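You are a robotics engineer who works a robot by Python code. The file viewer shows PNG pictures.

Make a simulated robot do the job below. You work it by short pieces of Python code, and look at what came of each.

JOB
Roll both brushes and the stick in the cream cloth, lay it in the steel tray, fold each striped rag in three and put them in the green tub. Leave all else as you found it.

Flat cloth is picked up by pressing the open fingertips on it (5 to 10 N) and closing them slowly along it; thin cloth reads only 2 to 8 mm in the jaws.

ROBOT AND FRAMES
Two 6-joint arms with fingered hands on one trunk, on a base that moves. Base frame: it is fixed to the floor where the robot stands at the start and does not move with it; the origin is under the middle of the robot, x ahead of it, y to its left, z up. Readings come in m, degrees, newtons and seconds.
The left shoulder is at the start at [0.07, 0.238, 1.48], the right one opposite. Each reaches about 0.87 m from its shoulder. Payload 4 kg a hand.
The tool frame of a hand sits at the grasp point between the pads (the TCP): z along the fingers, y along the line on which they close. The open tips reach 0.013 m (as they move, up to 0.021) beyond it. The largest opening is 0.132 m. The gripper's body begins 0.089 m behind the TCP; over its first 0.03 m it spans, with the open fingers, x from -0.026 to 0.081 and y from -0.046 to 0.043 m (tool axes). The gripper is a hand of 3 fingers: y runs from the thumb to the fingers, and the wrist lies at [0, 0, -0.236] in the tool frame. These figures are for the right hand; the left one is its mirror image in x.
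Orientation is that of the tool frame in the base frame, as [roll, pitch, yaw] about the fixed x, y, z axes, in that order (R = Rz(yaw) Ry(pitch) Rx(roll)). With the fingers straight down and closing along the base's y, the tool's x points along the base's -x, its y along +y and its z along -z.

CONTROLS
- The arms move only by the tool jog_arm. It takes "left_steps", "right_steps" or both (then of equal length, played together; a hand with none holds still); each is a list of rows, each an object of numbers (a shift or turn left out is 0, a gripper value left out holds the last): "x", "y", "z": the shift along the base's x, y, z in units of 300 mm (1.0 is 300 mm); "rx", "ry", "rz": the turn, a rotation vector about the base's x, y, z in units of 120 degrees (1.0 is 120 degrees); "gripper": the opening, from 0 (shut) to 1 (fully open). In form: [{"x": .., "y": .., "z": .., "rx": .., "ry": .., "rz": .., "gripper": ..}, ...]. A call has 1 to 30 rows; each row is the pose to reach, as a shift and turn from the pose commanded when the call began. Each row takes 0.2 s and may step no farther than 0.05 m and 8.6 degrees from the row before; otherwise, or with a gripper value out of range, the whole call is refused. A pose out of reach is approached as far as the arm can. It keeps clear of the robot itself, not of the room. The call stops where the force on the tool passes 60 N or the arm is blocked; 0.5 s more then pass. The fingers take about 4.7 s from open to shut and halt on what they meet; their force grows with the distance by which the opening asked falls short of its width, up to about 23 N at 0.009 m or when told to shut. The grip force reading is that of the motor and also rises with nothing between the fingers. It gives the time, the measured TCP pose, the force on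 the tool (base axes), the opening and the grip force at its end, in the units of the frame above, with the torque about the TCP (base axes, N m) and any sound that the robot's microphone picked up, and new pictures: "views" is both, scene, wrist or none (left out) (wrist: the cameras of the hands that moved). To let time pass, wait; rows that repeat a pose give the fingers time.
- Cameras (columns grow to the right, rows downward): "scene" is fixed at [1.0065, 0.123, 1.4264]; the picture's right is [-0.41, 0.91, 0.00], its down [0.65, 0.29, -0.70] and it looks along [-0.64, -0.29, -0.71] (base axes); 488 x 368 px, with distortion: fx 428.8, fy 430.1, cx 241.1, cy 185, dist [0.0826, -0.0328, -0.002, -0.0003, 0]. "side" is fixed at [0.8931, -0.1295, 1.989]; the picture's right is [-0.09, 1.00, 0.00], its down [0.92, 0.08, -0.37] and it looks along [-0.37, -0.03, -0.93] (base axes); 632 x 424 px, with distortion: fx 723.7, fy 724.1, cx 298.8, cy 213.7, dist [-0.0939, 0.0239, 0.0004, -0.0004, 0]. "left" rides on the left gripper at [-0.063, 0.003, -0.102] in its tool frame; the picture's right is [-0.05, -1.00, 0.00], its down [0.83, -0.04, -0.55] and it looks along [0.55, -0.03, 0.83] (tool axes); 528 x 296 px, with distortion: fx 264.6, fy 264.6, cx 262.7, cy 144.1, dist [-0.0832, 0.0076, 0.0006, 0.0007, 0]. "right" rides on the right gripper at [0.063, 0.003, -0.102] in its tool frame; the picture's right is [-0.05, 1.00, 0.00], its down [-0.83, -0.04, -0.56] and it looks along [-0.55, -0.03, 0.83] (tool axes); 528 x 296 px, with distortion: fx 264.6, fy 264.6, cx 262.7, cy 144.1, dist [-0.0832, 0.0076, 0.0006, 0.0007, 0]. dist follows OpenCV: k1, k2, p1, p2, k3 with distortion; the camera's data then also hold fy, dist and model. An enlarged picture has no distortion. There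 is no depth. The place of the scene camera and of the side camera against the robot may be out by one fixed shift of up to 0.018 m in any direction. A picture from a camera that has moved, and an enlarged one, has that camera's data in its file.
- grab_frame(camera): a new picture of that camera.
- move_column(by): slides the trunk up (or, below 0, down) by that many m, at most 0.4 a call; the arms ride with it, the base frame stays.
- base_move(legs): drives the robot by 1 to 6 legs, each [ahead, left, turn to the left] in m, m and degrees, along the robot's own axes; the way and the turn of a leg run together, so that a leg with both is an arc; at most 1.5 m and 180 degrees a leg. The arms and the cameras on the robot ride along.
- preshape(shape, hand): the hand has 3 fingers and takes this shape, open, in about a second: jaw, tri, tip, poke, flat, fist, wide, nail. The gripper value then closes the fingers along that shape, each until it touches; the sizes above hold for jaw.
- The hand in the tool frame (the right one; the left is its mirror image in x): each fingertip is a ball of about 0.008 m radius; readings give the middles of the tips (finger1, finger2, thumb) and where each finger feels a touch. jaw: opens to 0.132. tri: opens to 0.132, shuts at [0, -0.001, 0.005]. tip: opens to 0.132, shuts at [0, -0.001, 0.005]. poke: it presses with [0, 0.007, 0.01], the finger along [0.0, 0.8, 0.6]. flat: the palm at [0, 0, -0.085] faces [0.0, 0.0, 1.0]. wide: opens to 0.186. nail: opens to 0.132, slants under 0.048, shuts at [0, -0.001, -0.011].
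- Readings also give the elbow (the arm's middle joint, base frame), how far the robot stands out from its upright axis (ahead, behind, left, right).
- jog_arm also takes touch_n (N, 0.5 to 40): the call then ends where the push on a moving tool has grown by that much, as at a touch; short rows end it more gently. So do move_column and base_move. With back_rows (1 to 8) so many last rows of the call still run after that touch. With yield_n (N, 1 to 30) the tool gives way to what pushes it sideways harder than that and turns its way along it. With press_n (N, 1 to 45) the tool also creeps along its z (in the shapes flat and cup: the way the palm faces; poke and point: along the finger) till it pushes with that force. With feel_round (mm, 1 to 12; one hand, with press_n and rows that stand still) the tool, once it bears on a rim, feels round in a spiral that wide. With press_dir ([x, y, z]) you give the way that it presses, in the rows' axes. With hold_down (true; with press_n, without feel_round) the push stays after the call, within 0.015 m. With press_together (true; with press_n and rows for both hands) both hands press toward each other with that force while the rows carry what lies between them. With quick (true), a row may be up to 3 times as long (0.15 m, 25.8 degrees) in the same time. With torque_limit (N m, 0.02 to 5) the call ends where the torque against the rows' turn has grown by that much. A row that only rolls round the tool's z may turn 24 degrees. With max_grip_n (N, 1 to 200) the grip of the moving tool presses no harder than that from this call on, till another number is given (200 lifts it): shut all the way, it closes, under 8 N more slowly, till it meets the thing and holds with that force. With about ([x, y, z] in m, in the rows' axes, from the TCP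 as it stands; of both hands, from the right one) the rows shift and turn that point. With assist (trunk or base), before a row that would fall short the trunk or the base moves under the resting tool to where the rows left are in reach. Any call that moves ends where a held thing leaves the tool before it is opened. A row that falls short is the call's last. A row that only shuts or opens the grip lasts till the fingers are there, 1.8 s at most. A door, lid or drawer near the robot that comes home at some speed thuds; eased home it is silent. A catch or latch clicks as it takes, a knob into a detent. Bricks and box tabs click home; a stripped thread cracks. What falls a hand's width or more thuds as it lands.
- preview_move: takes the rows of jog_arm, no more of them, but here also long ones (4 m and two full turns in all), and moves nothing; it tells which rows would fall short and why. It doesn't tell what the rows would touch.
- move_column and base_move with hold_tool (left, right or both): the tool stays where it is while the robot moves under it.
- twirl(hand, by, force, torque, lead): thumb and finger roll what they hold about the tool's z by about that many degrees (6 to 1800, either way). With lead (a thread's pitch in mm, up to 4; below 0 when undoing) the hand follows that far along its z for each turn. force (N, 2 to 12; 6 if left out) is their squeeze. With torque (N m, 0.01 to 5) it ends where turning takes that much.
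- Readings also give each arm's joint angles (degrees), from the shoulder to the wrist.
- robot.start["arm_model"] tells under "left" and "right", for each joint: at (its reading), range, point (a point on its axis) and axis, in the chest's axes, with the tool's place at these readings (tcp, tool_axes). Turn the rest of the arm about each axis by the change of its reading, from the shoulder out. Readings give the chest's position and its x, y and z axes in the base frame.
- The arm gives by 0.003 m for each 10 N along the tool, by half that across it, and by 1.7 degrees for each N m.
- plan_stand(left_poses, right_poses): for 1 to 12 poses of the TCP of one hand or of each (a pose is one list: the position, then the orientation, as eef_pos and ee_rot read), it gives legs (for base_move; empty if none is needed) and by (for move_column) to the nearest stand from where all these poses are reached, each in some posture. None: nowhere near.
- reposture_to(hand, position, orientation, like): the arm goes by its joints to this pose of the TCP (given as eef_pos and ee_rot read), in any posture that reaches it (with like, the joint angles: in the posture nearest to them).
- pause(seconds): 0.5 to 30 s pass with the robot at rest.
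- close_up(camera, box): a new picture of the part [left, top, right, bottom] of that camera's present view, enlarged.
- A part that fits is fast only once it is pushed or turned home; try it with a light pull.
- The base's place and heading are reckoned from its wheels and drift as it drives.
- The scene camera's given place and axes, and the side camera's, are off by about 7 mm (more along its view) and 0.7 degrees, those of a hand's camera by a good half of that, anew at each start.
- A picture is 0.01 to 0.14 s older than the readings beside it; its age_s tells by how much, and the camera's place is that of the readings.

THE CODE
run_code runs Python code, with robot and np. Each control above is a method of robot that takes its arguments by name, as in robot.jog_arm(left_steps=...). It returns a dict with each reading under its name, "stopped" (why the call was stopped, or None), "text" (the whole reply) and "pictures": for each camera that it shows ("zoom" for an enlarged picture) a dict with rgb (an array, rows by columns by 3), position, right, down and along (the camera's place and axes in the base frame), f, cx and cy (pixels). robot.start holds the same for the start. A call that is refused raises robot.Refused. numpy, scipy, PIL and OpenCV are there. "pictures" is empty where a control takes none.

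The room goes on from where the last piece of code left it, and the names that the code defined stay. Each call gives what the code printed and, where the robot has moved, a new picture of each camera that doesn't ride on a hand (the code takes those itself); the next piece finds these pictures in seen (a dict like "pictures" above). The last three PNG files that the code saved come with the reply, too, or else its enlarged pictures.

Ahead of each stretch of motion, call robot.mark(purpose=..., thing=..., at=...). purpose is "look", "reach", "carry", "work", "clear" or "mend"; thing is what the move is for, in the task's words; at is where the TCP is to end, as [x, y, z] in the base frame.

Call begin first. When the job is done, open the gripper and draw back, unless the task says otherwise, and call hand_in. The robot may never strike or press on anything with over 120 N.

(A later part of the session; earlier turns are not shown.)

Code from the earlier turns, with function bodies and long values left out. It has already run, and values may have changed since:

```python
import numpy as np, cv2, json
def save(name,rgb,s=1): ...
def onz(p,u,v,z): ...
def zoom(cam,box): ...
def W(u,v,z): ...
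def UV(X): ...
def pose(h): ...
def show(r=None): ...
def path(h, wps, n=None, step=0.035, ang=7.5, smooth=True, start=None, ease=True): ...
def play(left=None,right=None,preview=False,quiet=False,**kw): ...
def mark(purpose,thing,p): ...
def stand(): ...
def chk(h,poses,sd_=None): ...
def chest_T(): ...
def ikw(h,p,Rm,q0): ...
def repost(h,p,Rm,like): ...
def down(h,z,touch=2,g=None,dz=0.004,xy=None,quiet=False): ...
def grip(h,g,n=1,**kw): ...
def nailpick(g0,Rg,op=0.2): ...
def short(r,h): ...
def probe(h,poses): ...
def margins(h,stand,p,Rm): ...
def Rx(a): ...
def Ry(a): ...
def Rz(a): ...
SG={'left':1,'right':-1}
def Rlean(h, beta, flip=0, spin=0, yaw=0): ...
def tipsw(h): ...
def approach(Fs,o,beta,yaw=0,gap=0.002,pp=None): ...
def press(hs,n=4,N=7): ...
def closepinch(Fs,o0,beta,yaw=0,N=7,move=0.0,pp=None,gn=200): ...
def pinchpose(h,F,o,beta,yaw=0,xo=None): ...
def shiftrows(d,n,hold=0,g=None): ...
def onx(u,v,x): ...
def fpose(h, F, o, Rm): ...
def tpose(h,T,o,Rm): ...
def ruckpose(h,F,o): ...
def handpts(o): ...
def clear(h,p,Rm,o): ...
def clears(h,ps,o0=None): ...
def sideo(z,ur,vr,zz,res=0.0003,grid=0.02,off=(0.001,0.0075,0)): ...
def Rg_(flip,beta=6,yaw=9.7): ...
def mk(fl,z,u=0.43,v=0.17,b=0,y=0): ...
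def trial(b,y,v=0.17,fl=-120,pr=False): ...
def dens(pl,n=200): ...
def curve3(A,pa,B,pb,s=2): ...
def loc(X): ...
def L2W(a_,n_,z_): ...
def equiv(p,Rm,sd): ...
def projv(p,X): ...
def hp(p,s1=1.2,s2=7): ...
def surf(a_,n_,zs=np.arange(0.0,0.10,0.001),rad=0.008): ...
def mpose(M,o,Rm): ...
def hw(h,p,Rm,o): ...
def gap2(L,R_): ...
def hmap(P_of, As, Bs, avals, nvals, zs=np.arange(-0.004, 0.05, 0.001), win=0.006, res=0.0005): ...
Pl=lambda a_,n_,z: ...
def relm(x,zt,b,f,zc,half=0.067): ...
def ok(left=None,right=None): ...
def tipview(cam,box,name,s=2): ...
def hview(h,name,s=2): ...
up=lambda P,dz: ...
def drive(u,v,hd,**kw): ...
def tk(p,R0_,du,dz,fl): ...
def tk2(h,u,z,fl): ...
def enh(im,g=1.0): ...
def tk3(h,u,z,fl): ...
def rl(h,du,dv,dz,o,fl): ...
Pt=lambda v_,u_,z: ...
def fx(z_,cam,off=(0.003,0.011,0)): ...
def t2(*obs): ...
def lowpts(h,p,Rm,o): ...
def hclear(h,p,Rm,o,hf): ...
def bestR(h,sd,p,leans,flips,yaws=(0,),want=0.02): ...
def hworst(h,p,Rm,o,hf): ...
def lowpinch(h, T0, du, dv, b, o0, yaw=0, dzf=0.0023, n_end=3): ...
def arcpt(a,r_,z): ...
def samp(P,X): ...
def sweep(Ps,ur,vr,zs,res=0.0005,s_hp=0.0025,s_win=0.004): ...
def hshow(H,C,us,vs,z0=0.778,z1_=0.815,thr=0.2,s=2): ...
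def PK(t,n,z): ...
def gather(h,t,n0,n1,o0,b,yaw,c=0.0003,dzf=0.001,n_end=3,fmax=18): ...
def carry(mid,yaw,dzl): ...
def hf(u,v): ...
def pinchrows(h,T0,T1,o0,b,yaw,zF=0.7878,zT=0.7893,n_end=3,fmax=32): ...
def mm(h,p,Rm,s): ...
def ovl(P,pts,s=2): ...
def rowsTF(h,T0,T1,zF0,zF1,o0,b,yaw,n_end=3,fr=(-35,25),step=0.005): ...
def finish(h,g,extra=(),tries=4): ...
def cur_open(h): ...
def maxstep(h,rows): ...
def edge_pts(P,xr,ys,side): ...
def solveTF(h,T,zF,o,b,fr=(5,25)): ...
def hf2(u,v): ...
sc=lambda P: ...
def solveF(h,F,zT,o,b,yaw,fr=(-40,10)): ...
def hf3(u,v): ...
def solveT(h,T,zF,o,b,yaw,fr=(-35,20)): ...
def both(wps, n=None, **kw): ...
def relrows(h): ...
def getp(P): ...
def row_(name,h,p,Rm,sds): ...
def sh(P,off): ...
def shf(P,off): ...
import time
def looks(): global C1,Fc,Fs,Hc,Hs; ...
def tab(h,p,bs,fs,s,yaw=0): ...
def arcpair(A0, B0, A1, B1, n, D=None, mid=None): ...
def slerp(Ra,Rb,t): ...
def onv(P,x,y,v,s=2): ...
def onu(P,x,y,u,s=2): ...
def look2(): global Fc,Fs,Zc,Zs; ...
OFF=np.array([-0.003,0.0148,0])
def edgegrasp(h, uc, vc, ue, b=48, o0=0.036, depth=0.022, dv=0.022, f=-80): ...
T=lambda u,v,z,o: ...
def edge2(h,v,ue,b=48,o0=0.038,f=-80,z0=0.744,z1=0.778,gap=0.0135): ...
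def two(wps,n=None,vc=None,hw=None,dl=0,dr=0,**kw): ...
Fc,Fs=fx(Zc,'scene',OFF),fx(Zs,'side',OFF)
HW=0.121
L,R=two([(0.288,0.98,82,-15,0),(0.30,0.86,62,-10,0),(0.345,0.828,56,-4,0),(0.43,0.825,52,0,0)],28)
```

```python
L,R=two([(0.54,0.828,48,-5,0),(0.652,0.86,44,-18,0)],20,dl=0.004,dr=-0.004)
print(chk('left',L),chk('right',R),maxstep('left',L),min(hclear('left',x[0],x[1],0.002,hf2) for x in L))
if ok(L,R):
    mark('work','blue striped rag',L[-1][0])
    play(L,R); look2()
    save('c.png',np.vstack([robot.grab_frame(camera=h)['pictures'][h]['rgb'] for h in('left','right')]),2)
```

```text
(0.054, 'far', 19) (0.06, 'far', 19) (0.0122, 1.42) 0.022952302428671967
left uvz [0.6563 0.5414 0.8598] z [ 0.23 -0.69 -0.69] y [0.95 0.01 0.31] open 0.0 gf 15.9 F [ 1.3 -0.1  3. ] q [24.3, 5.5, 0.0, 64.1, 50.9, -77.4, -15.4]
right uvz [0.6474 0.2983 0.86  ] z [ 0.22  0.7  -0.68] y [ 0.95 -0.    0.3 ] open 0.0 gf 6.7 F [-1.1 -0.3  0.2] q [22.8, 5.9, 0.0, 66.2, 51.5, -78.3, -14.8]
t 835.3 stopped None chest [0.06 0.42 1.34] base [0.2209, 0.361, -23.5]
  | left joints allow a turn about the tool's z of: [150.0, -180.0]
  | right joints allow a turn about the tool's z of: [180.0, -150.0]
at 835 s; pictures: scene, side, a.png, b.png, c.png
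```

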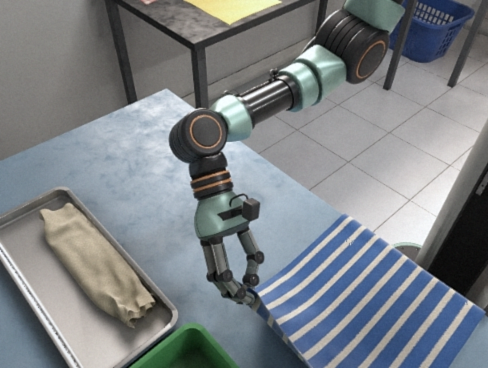

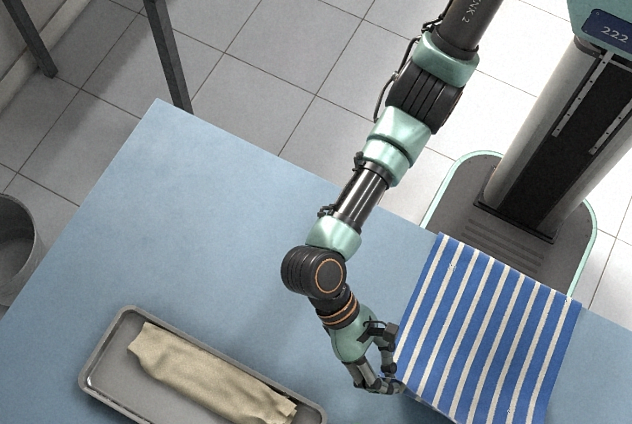

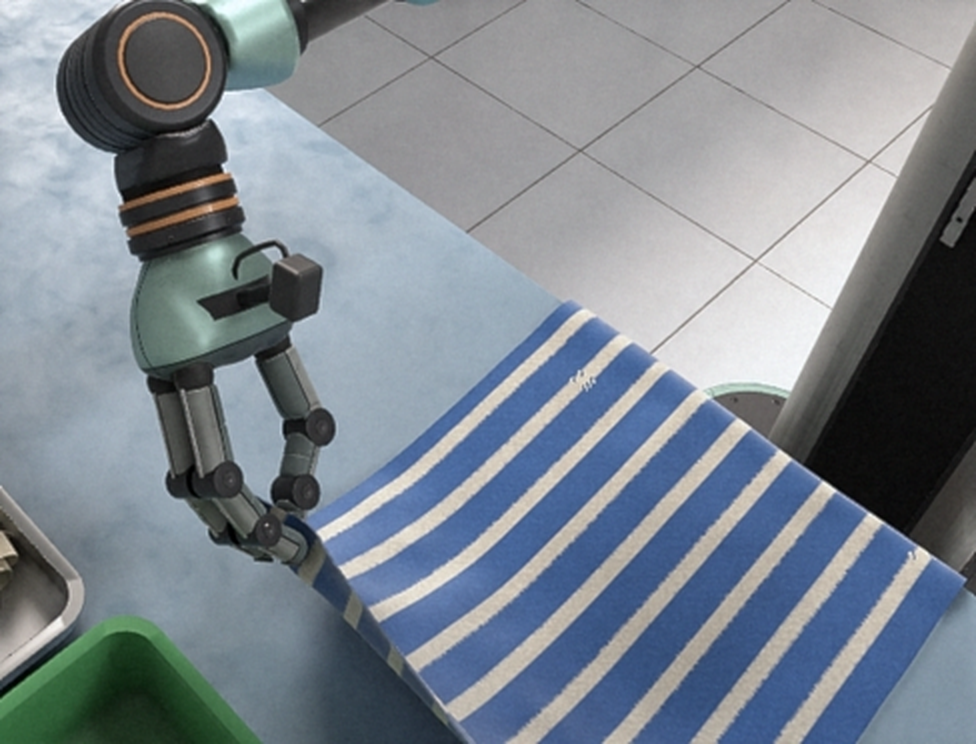

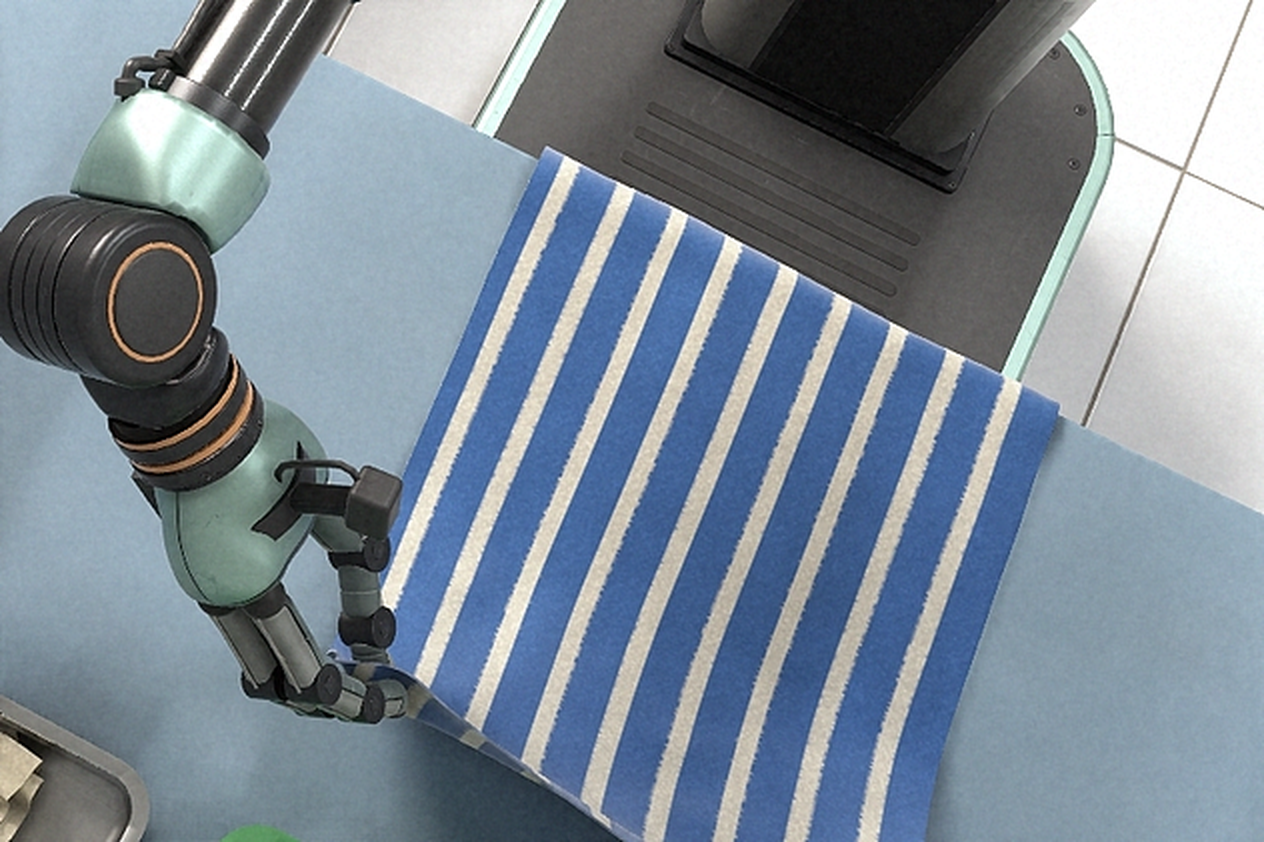

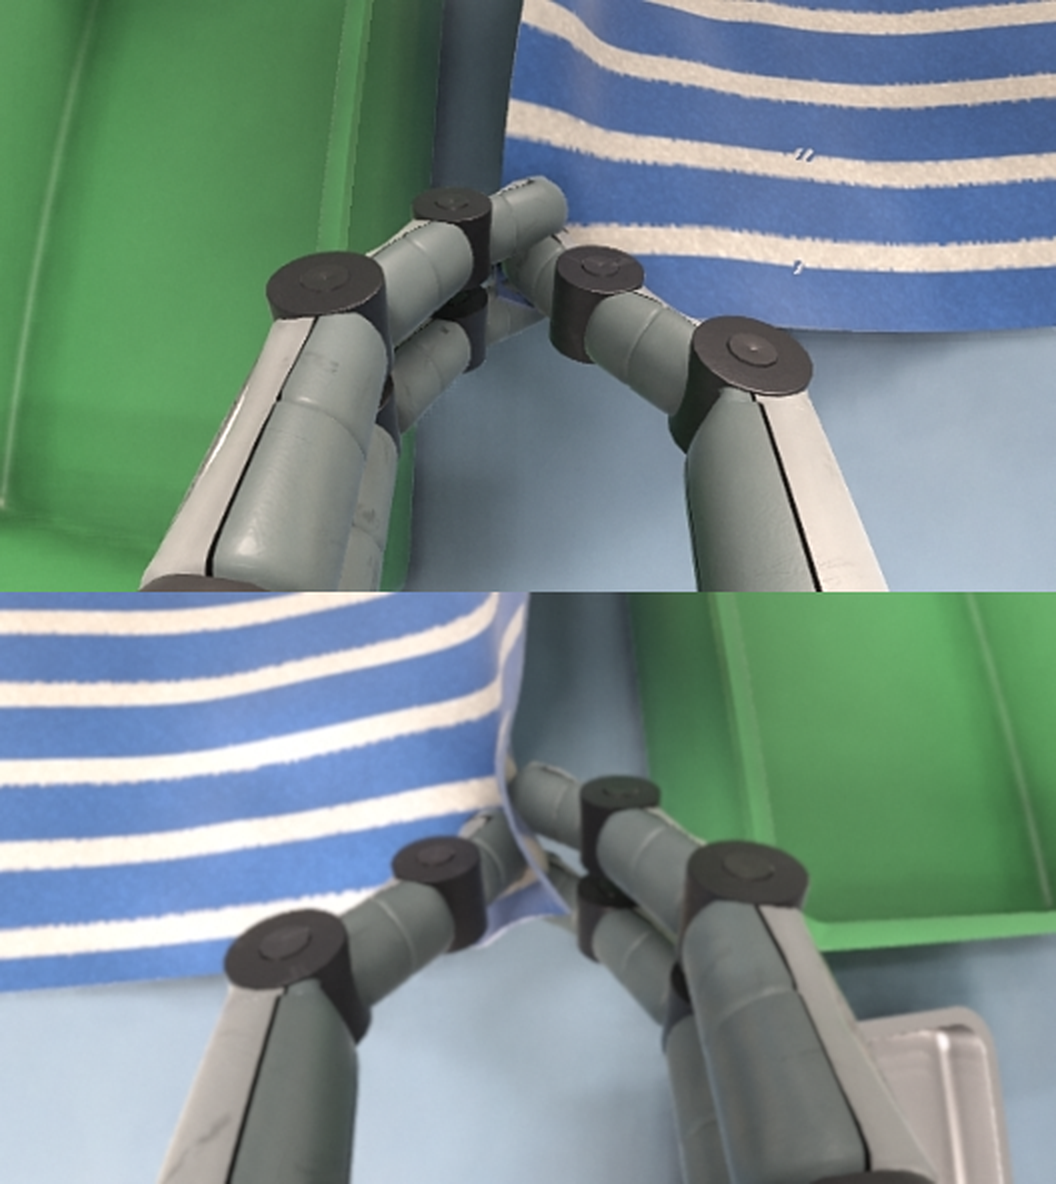

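```python
Gc=fx(zoom('scene',[260,0,488,330]),'scene',OFF); Gs=fx(zoom('side',[400,100,632,380]),'side',OFF)
for a,b in [((938,672),(1043,550)),((912,647),(1010,530)),((885,615),(974,495)),((858,588),(932,470)),((824,574),(886,456)),((790,560),(840,445)),((762,540),(797,435)),((735,521),(752,428))]:
    print(t2((Gc,*a),(Gs,*b)))
print('top',t2((Gc,936,137),(Gs,1010,100)))
print([UV(onz(Fs,x/2,y/2,0.782)).round(4) for x,y in [(545,147),(400,485),(1059,403),(927,840)]])
```

```text
(array([0.309 , 0.5107, 0.7292]), array([0.001, 0.001]))
(array([0.3107, 0.4867, 0.7382]), array([0.0008, 0.0008]))
(array([0.3024, 0.4581, 0.7423]), array([0.0002, 0.0002]))
(array([0.3014, 0.4298, 0.7482]), array([0.0015, 0.0015]))
(array([0.303 , 0.4024, 0.7405]), array([0.0013, 0.0013]))
(array([0.3085, 0.3748, 0.7371]), array([0.001, 0.001]))
(array([0.3191, 0.3491, 0.7487]), array([0.0024, 0.0024]))
(array([0.3313, 0.3241, 0.7609]), array([0.005, 0.005]))
top (array([0.2806, 0.3445, 1.1097]), array([0.0011, 0.0011]))
[array([0.3504, 0.2629, 0.782 ]), array([0.5414, 0.2731, 0.782 ]), array([0.3528, 0.5366, 0.782 ]), array([0.5752, 0.5543, 0.782 ])]
at 835 s; pictures: 1505_zoom.png, 1506_zoom.png
```

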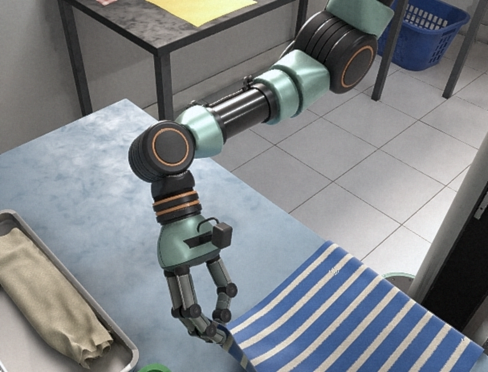

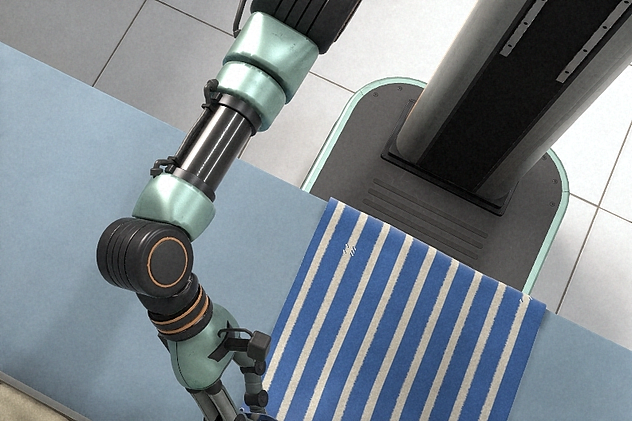

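```python
for f in (-40,-50,-60):
    print(f,[round(clear('left',np.array([0.463,0.53,z]),Rlean('left',45,f),0.002),4) for z in (0.805,0.81,0.815,0.82)])
VC=0.4135
L,R=two([(0.632,0.893,44,-22,0),(0.575,0.90,45,-32,0),(0.515,0.865,45,-44,0),(0.468,0.812,45,-50,0)],24,dl=-0.005,dr=0.005)
print(chk('left',L),chk('right',R),maxstep('left',L),min(hclear('left',x[0],x[1],0.002,hf2) for x in L))
if ok(L,R):
    mark('work','blue striped rag, first fold',L[-1][0])
    play(L,R); look2()
    save('c.png',np.vstack([robot.grab_frame(camera=h)['pictures'][h]['rgb'] for h in('left','right')]),2)
```

```text
-40 [0.0056, 0.0106, 0.0156, 0.0206]
-50 [0.001, 0.006, 0.011, 0.016]
-60 [-0.007, -0.002, 0.003, 0.008]
(0.063, 'far', 0) (0.067, 'far', 0) (0.0105, 1.85) 0.007975480892742803
left uvz [0.4623 0.5343 0.8126] z [ 0.53 -0.71 -0.46] y [ 0.65 -0.01  0.76] open 0.0 gf 16.3 F [2.3 0.3 3.4] q [-21.4, 8.1, 0.0, 96.2, 74.6, -49.7, -56.2]
right uvz [0.4728 0.2919 0.8125] z [ 0.54  0.71 -0.46] y [0.64 0.   0.77] open 0.0 gf 7.3 F [-1.8 -1.   0. ] q [-19.9, 10.1, 0.0, 94.6, 77.1, -49.1, -56.6]
t 841.1 stopped None chest [0.058 0.42  1.34 ] base [0.2209, 0.361, -23.5]
  | left joints allow a turn about the tool's z of: [110.0, -230.0]
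  | right joints allow a turn about the tool's z of: [230.0, -110.0]
at 841 s; pictures: scene, side, a.png, b.png, c.png
```

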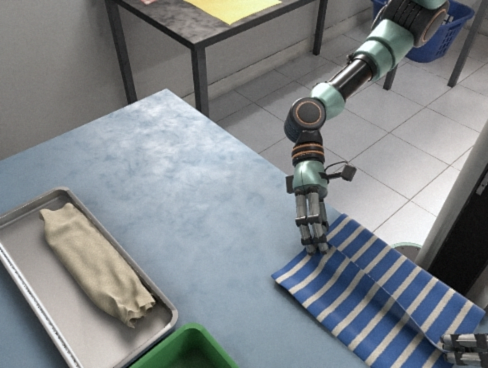

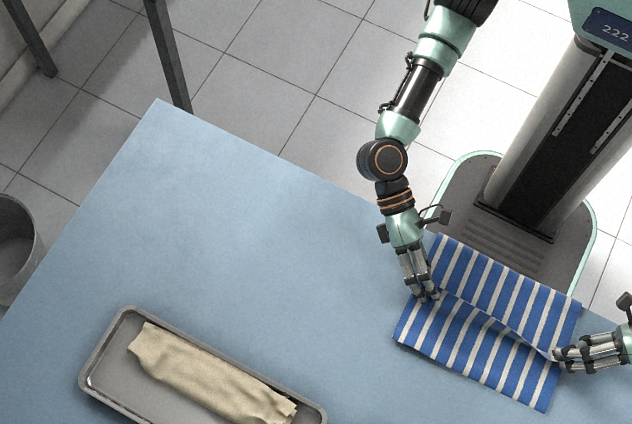

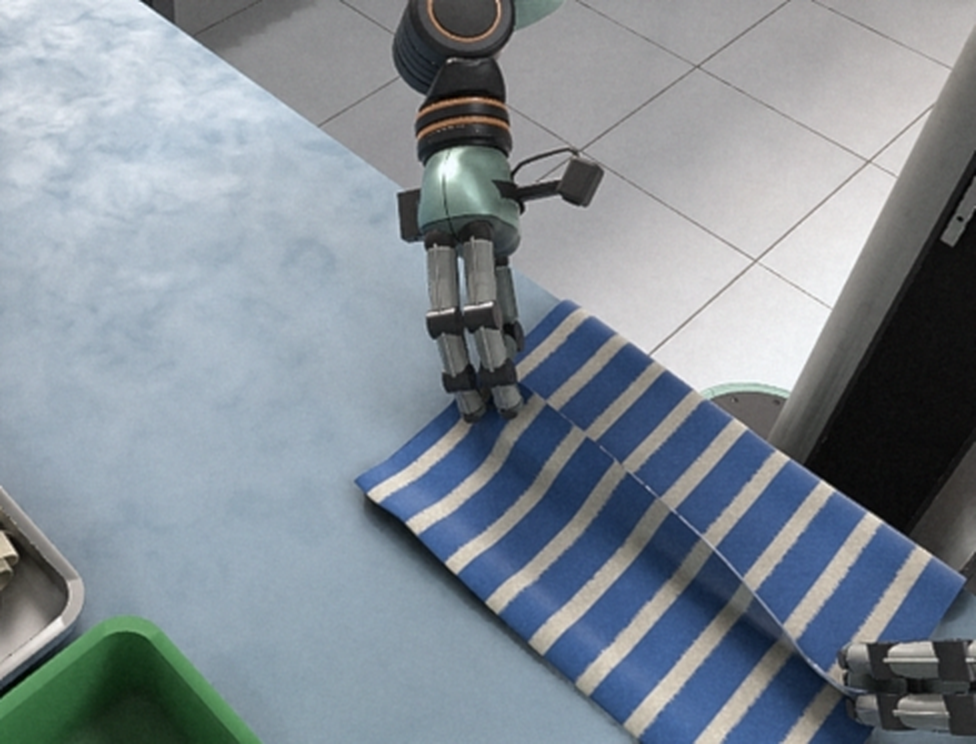

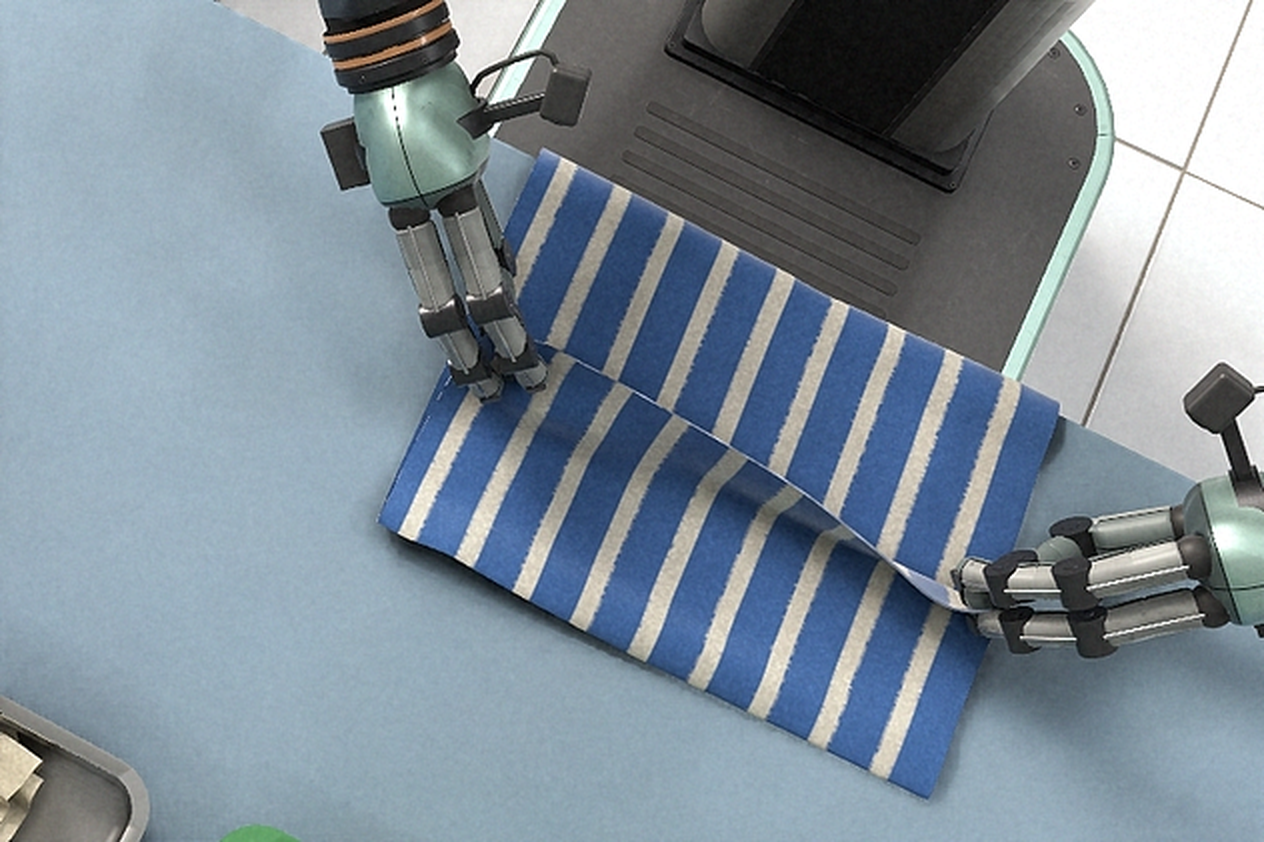

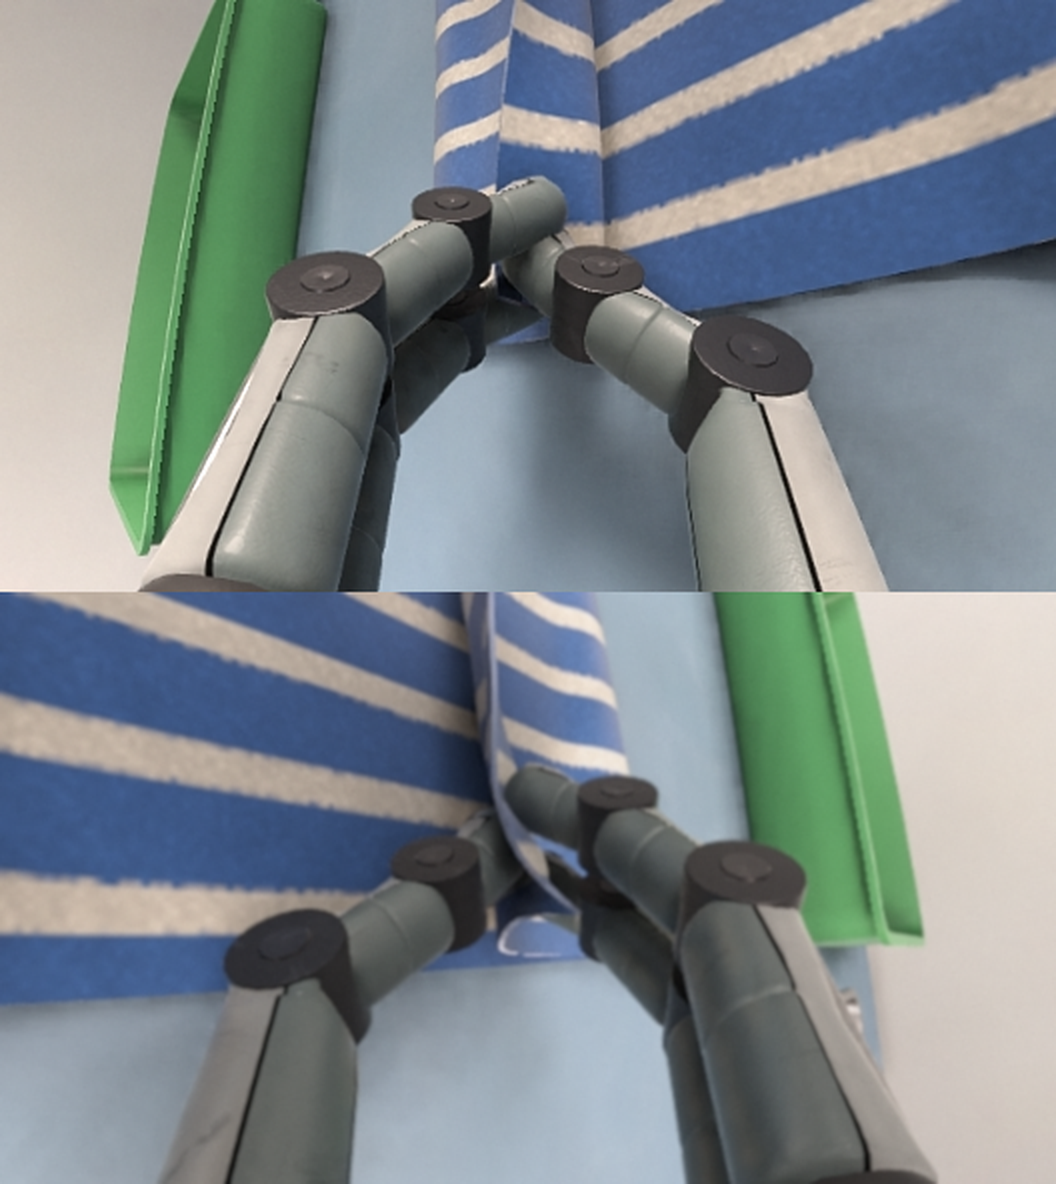

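```python
print('fold',[UV(onz(Fs,x/2,y/2,0.788)).round(4) for x,y in [(378,521),(520,595),(695,688),(929,799)]])
for a,b in [((535,394),(565,353)),((580,430),(622,386)),((622,464),(680,418)),((665,505),(738,455)),((708,541),(796,490)),((748,587),(843,529)),((788,640),(890,563))]:
    print(t2((Fc,*a),(Fs,*b)))
```

```text
fold [array([0.5636, 0.2713, 0.788 ]), array([0.5635, 0.345 , 0.788 ]), array([0.5641, 0.434 , 0.788 ]), array([0.5593, 0.5471, 0.788 ])]
(array([0.4588, 0.313 , 0.821 ]), array([0.0014, 0.0014]))
(array([0.458 , 0.3444, 0.8167]), array([0.0001, 0.0001]))
(array([0.4593, 0.3746, 0.8172]), array([0.0002, 0.0002]))
(array([0.4618, 0.4058, 0.8147]), array([0.0003, 0.0003]))
(array([0.466 , 0.4352, 0.8191]), array([0.0001, 0.0001]))
(array([0.4697, 0.463 , 0.8125]), array([0.001, 0.001]))
(array([0.468 , 0.4917, 0.7937]), array([0.001, 0.001]))
at 841 s; pictures: none, as the robot has not moved
```

```python
def release_back(h,p,b,f,o1=0.022,back=0.035):
    Rm=Rlean(h,b,f); T0=p-tpose(h,np.zeros(3),0,Rm); rows=[]
    for i in range(4):
        o=o1*(i+1)/4; rows.append((tpose(h,T0+[0,0,0.0005*(i+1)],o,Rm),Rm,o/.132))
    return rows
out={}
for h,du in (('left',-0.005),('right',0.005)):
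    p1=np.array([0.457+du,VC+SG[h]*HW,0.8175]); rows=path(h,[(p1,Rlean(h,45,-57),0)],4)
    rows+=release_back(h,p1,45,-57)
    q=rows[-1][0]; g=0.04/.132
    rows+=path(h,[(q+[-0.035,SG[h]*0.018,0.006],Rlean(h,45,-57),g),(np.array([0.33,VC+SG[h]*0.145,0.85]),Rlean(h,46,-66),g),(np.array([0.295,VC+SG[h]*0.145,0.80]),Rlean(h,48,-78),g)],14,start=rows[-1][:2])
    out[h]=rows; print(h,chk(h,rows),maxstep(h,rows),[round(clear(h,x[0]+[0.004,0,0],x[1],x[2]*.132)*1000) for x in rows])
L,R=out['left'],out['right']
if ok(L,R):
    mark('clear','blue striped rag',L[-1][0])
    play(L,R); look2()
    CL,CR=[robot.grab_frame(camera=h)['pictures'][h] for h in('left','right')]
    save('c.png',np.vstack([CL['rgb'],CR['rgb']]),2)
```

```text
left (0.078, 'ring', 15) (0.015, 2.99) [9, 9, 8, 8, 10, 11, 13, 14, 12, 14, 16, 17, 21, 24, 26, 32, 39, 41, 42, 45, 50, 53]
right (0.077, 'ring', 16) (0.0158, 3.15) [9, 9, 8, 8, 10, 11, 13, 14, 12, 14, 16, 17, 19, 24, 26, 30, 37, 41, 42, 44, 50, 53]
left uvz [0.2949 0.5588 0.799 ] z [ 0.66 -0.74 -0.13] y [0.2  0.   0.98] open 0.0391 gf 0.2 F [ 2.9 -0.1  3.7] q [-40.3, 11.4, 0.0, 83.3, 128.5, -58.1, -132.9]
right uvz [0.2945 0.2688 0.8002] z [ 0.66  0.74 -0.13] y [0.2  0.   0.98] open 0.04 gf 0.1 F [-2.  -1.6 -0.5] q [-40.5, 13.2, 0.0, 83.0, 130.5, -58.5, -133.3]
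t 846.6 stopped None chest [0.056 0.42  1.34 ] base [0.2209, 0.361, -23.5]
  | left joints allow a turn about the tool's z of: [40.0, -300.0]
  | right joints allow a turn about the tool's z of: [300.0, -40.0]
at 847 s; pictures: scene, side, a.png, b.png, c.png
```

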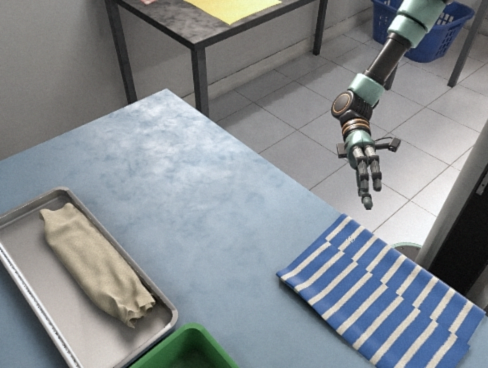

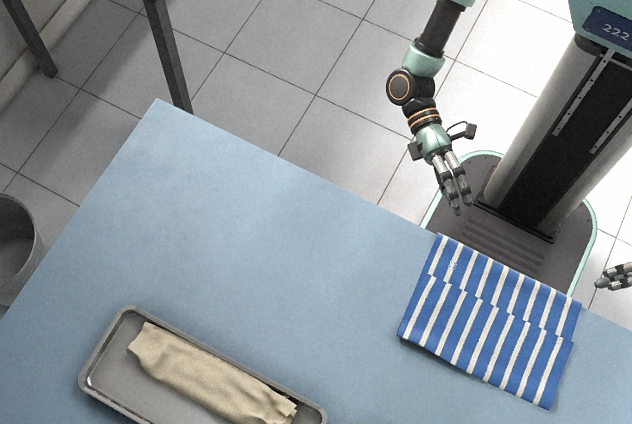

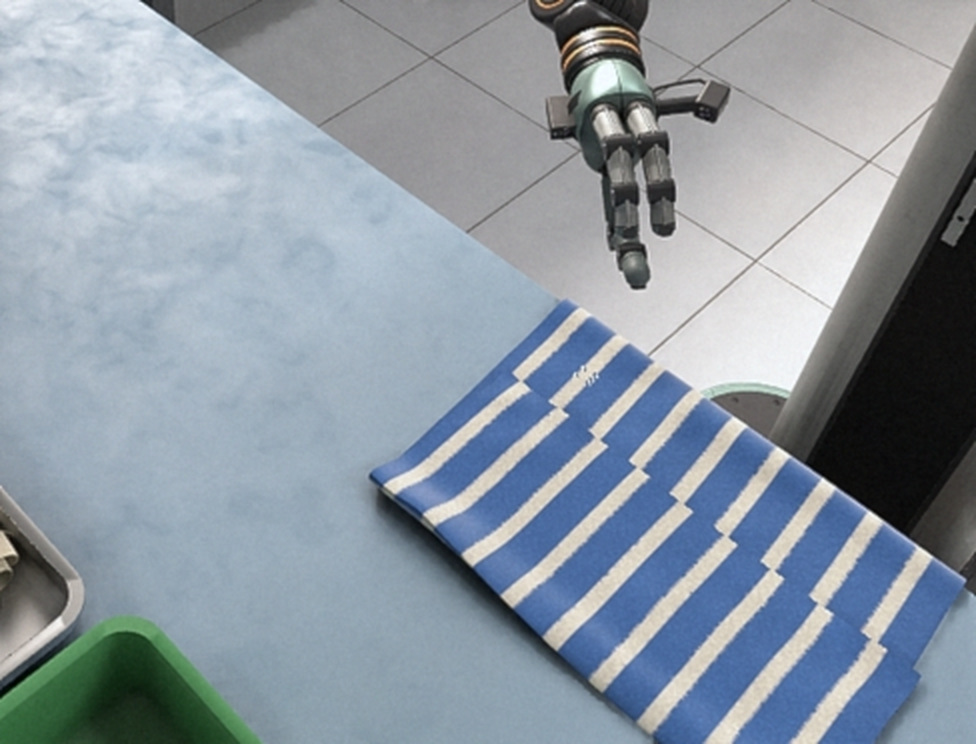

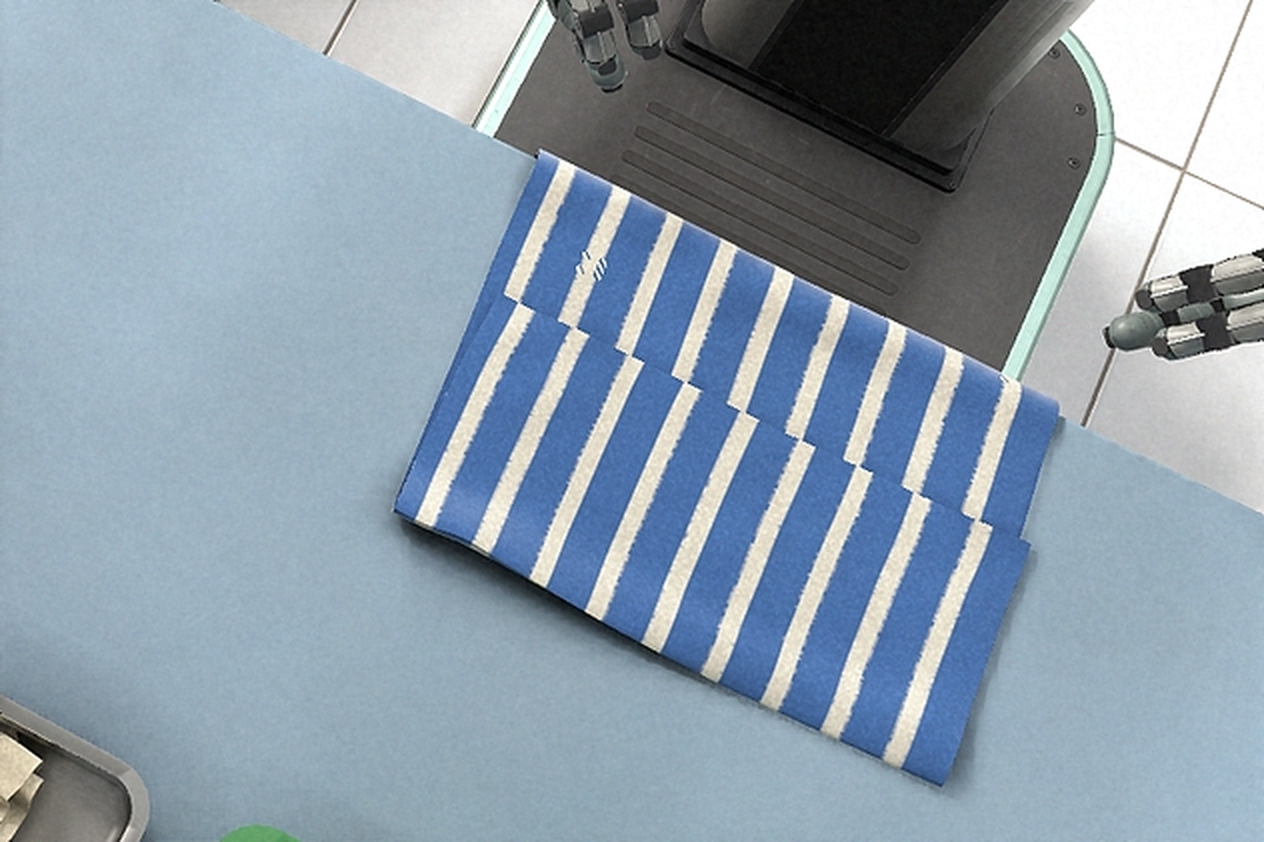

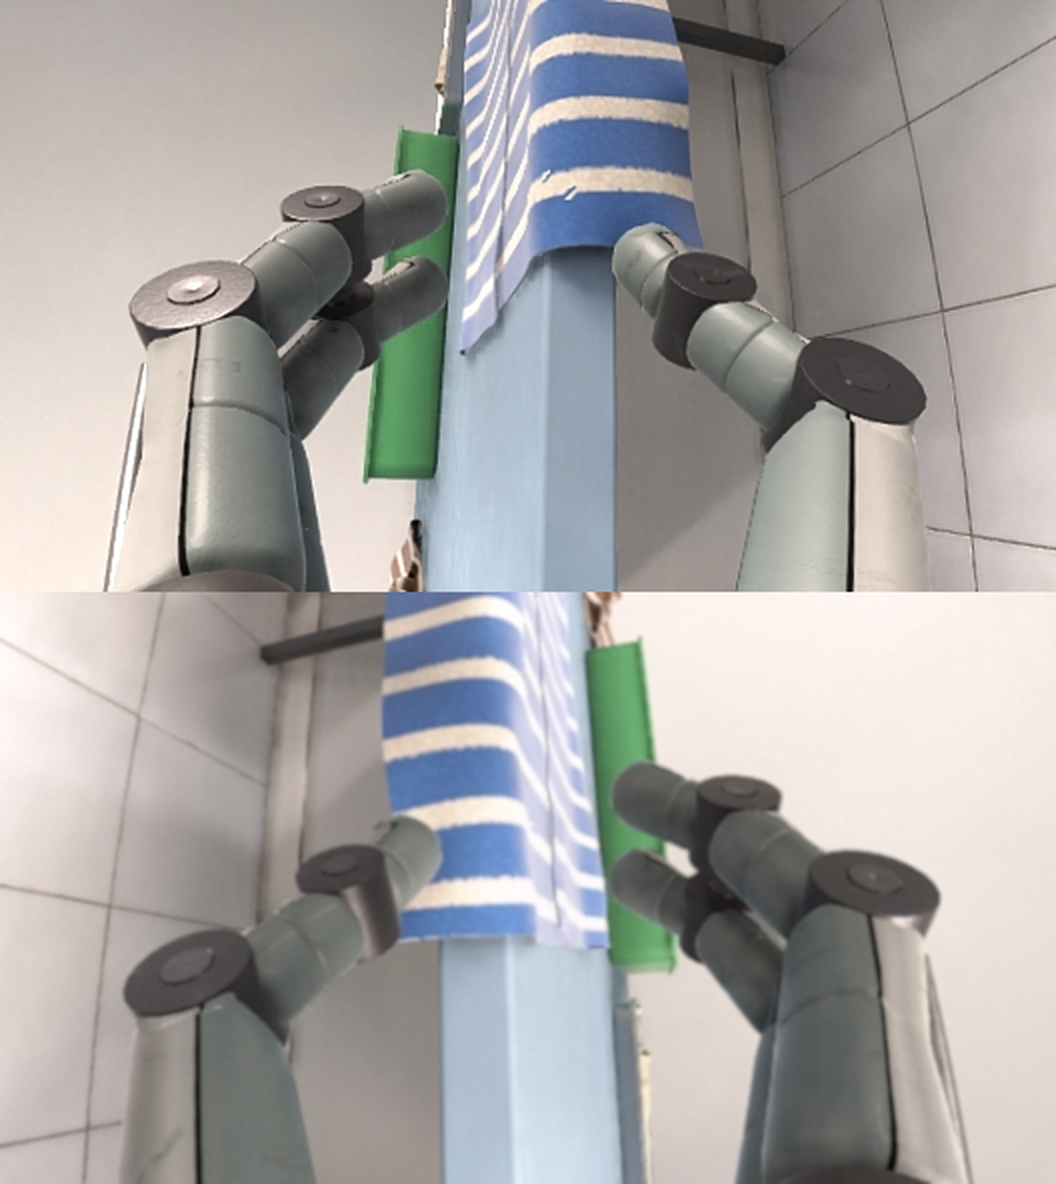

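```python
print('fold',[UV(onz(Fs,x/2,y/2,0.788)).round(4) for x,y in [(393,511),(650,648),(943,785)]])
print('flap',[UV(onz(Fs,x/2,y/2,0.785)).round(4) for x,y in [(497,293),(750,413),(1030,544)]])
for v in (0.53,0.537,0.545): print('L',onv(CL,703,248,v),onv(CL,615,247,v),onv(CL,545,252,v))
for u in (0.33,0.34,0.35): print('Lu',onu(CL,703,248,u),onu(CL,692,188,u),onu(CL,689,118,u),onu(CL,675,52,u))
for v in (0.255,0.262): print('R',onv(CR,400,939-592,v),onv(CR,442,937-592,v),onv(CR,510,938-592,v))
for u in (0.33,0.34,0.35): print('Ru',onu(CR,400,939-592,u),onu(CR,390,812-592,u),onu(CR,383,750-592,u),onu(CR,383,686-592,u))
# slab edges seen from the hand cameras
print('slab L',[onu(CL,x,y,0.357) for x,y in [(545,400),(543,580),(615,400),(615,580)]])
print('slab R',[onu(CR,x,y,0.357) for x,y in [(510,400),(513,580),(442,400),(444,580)]])
```

```text
fold [array([0.5559, 0.2755, 0.788 ]), array([0.5571, 0.4084, 0.788 ]), array([0.5504, 0.5505, 0.788 ])]
flap [array([0.433 , 0.2737, 0.785 ]), array([0.4298, 0.4065, 0.785 ]), array([0.4257, 0.5475, 0.785 ])]
L [0.342 0.53  0.722] [0.352 0.53  0.752] [0.367 0.53  0.775]
L [0.324 0.537 0.733] [0.333 0.537 0.76 ] [0.346 0.537 0.78 ]
L [0.304 0.545 0.747] [0.312 0.545 0.769] [0.323 0.545 0.787]
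Lu [0.33  0.535 0.73 ] [0.33  0.513 0.733] [0.33  0.486 0.732] [0.33  0.458 0.736]
Lu [0.34  0.531 0.723] [0.34  0.508 0.727] [0.34  0.479 0.726] [0.34  0.449 0.73 ]
Lu [0.35  0.527 0.717] [0.35  0.503 0.72 ] [0.35  0.471 0.72 ] [0.35  0.44  0.724]
R [0.305 0.255 0.764] [0.306 0.255 0.775] [0.316 0.255 0.79 ]
R [0.348 0.262 0.742] [0.35  0.262 0.757] [0.363 0.262 0.777]
Ru [0.33  0.259 0.751] [0.33  0.301 0.746] [0.33  0.325 0.743] [0.33  0.351 0.741]
Ru [0.34  0.261 0.746] [0.34  0.306 0.741] [0.34  0.331 0.737] [0.34  0.359 0.736]
Ru [0.35  0.262 0.741] [0.35  0.31  0.735] [0.35  0.337 0.731] [0.35  0.366 0.73 ]
slab L [array([0.357, 0.586, 0.776]), array([0.357, 0.642, 0.775]), array([0.357, 0.585, 0.75 ]), array([0.357, 0.643, 0.75 ])]
slab R [array([0.357, 0.243, 0.778]), array([0.357, 0.186, 0.778]), array([0.357, 0.244, 0.754]), array([0.357, 0.185, 0.754])]
at 847 s; pictures: none, as the robot has not moved
```

```python
UEr=0.357
def hook(h,vcorner,over,b=48,f=-80,o=0.05,dv=0.022,depth=0.022):
    Re=Rlean(h,b,f); T=lambda u,v,z,o_:(tpose(h,[u,v,z],o_,Re),Re,o_/.132)
    v=vcorner-SG[h]*dv; vo=vcorner+SG[h]*0.02; uf=min(UEr-(over-depth),UEr-0.016)
    wp=[T(0.325,vo+SG[h]*0.004,0.735,o),T(0.360,vo,0.7335,o),T(0.363,v,0.734,o),T(0.346,v,0.7365,o),T(min(0.341,uf+0.007),v,0.748,o-0.008),T(uf+0.001,v,0.761,o-0.02)]
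    B=[T(uf,v,0.761+0.016*min(1,(i+1)/5),max(0,o-0.02-0.0056*(i+1))) for i in range(8)]
    return wp,B
wl,BL=hook('left',0.534,0.058); wr,BR=hook('right',0.261,0.043)
def segs(h,wp,ns):
    rows=[]; st=pose(h)
    for w,n in zip(wp,ns):
        rows+=path(h,[w],n,start=st,ease=False,smooth=False); st=w[:2]
    return rows
ns=[5,3,4,3,3,3]
L,R=segs('left',wl,ns),segs('right',wr,ns)
for h,rows in(('left',L+BL),('right',R+BR)): print(chk(h,rows),maxstep(h,rows),[round(clear(h,x[0]+[0.004,0,0],x[1],x[2]*.132)*1000) for x in rows])
```

```text
(0.074, 'far', 7) (0.0118, 0.32) [47, 38, 30, 21, 13, 9, 7, 5, 5, 4, 4, 4, 3, 4, 6, 7, 12, 17, 15, 18, 21, 21, 20, 19, 18, 18, 17, 17, 17]
(0.065, 'far', 7) (0.0118, 0.28) [48, 39, 30, 21, 13, 9, 7, 5, 5, 4, 4, 4, 3, 4, 6, 3, 4, 5, 6, 8, 9, 10, 10, 10, 8, 7, 5, 5, 5]
at 847 s; pictures: none, as the robot has not moved
```

```python
def hands(name='c.png',box=[150,30,390,230]):
    global CL,CR
    CL,CR=zoom('left',box),zoom('right',box); save(name,np.vstack([CL['rgb'],CR['rgb']]),2)
if ok(L,R):
    mark('reach','blue striped rag, near corners',BL[-1][0])
    play(L,R); look2(); hands()
```

```text
left uvz [0.3236 0.5147 0.7851] z [ 0.66 -0.74 -0.12] y [0.18 0.   0.98] open 0.0285 gf 0.0 F [2.9 0.2 3.5] q [-34.6, 4.5, 0.0, 78.6, 122.1, -58.0, -133.6]
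right uvz [0.3388 0.2804 0.7847] z [ 0.66  0.74 -0.12] y [0.18 0.01 0.98] open 0.0295 gf 0.1 F [-1.9 -1.2 -0.7] q [-32.5, 10.6, 0.0, 77.1, 126.8, -58.8, -132.1]
t 851.3 stopped None chest [0.057 0.42  1.34 ] base [0.2209, 0.361, -23.5]
  | left joints allow a turn about the tool's z of: [30.0, -300.0]
  | right joints allow a turn about the tool's z of: [300.0, -40.0]
at 852 s; pictures: scene, side, a.png, b.png, c.png
```

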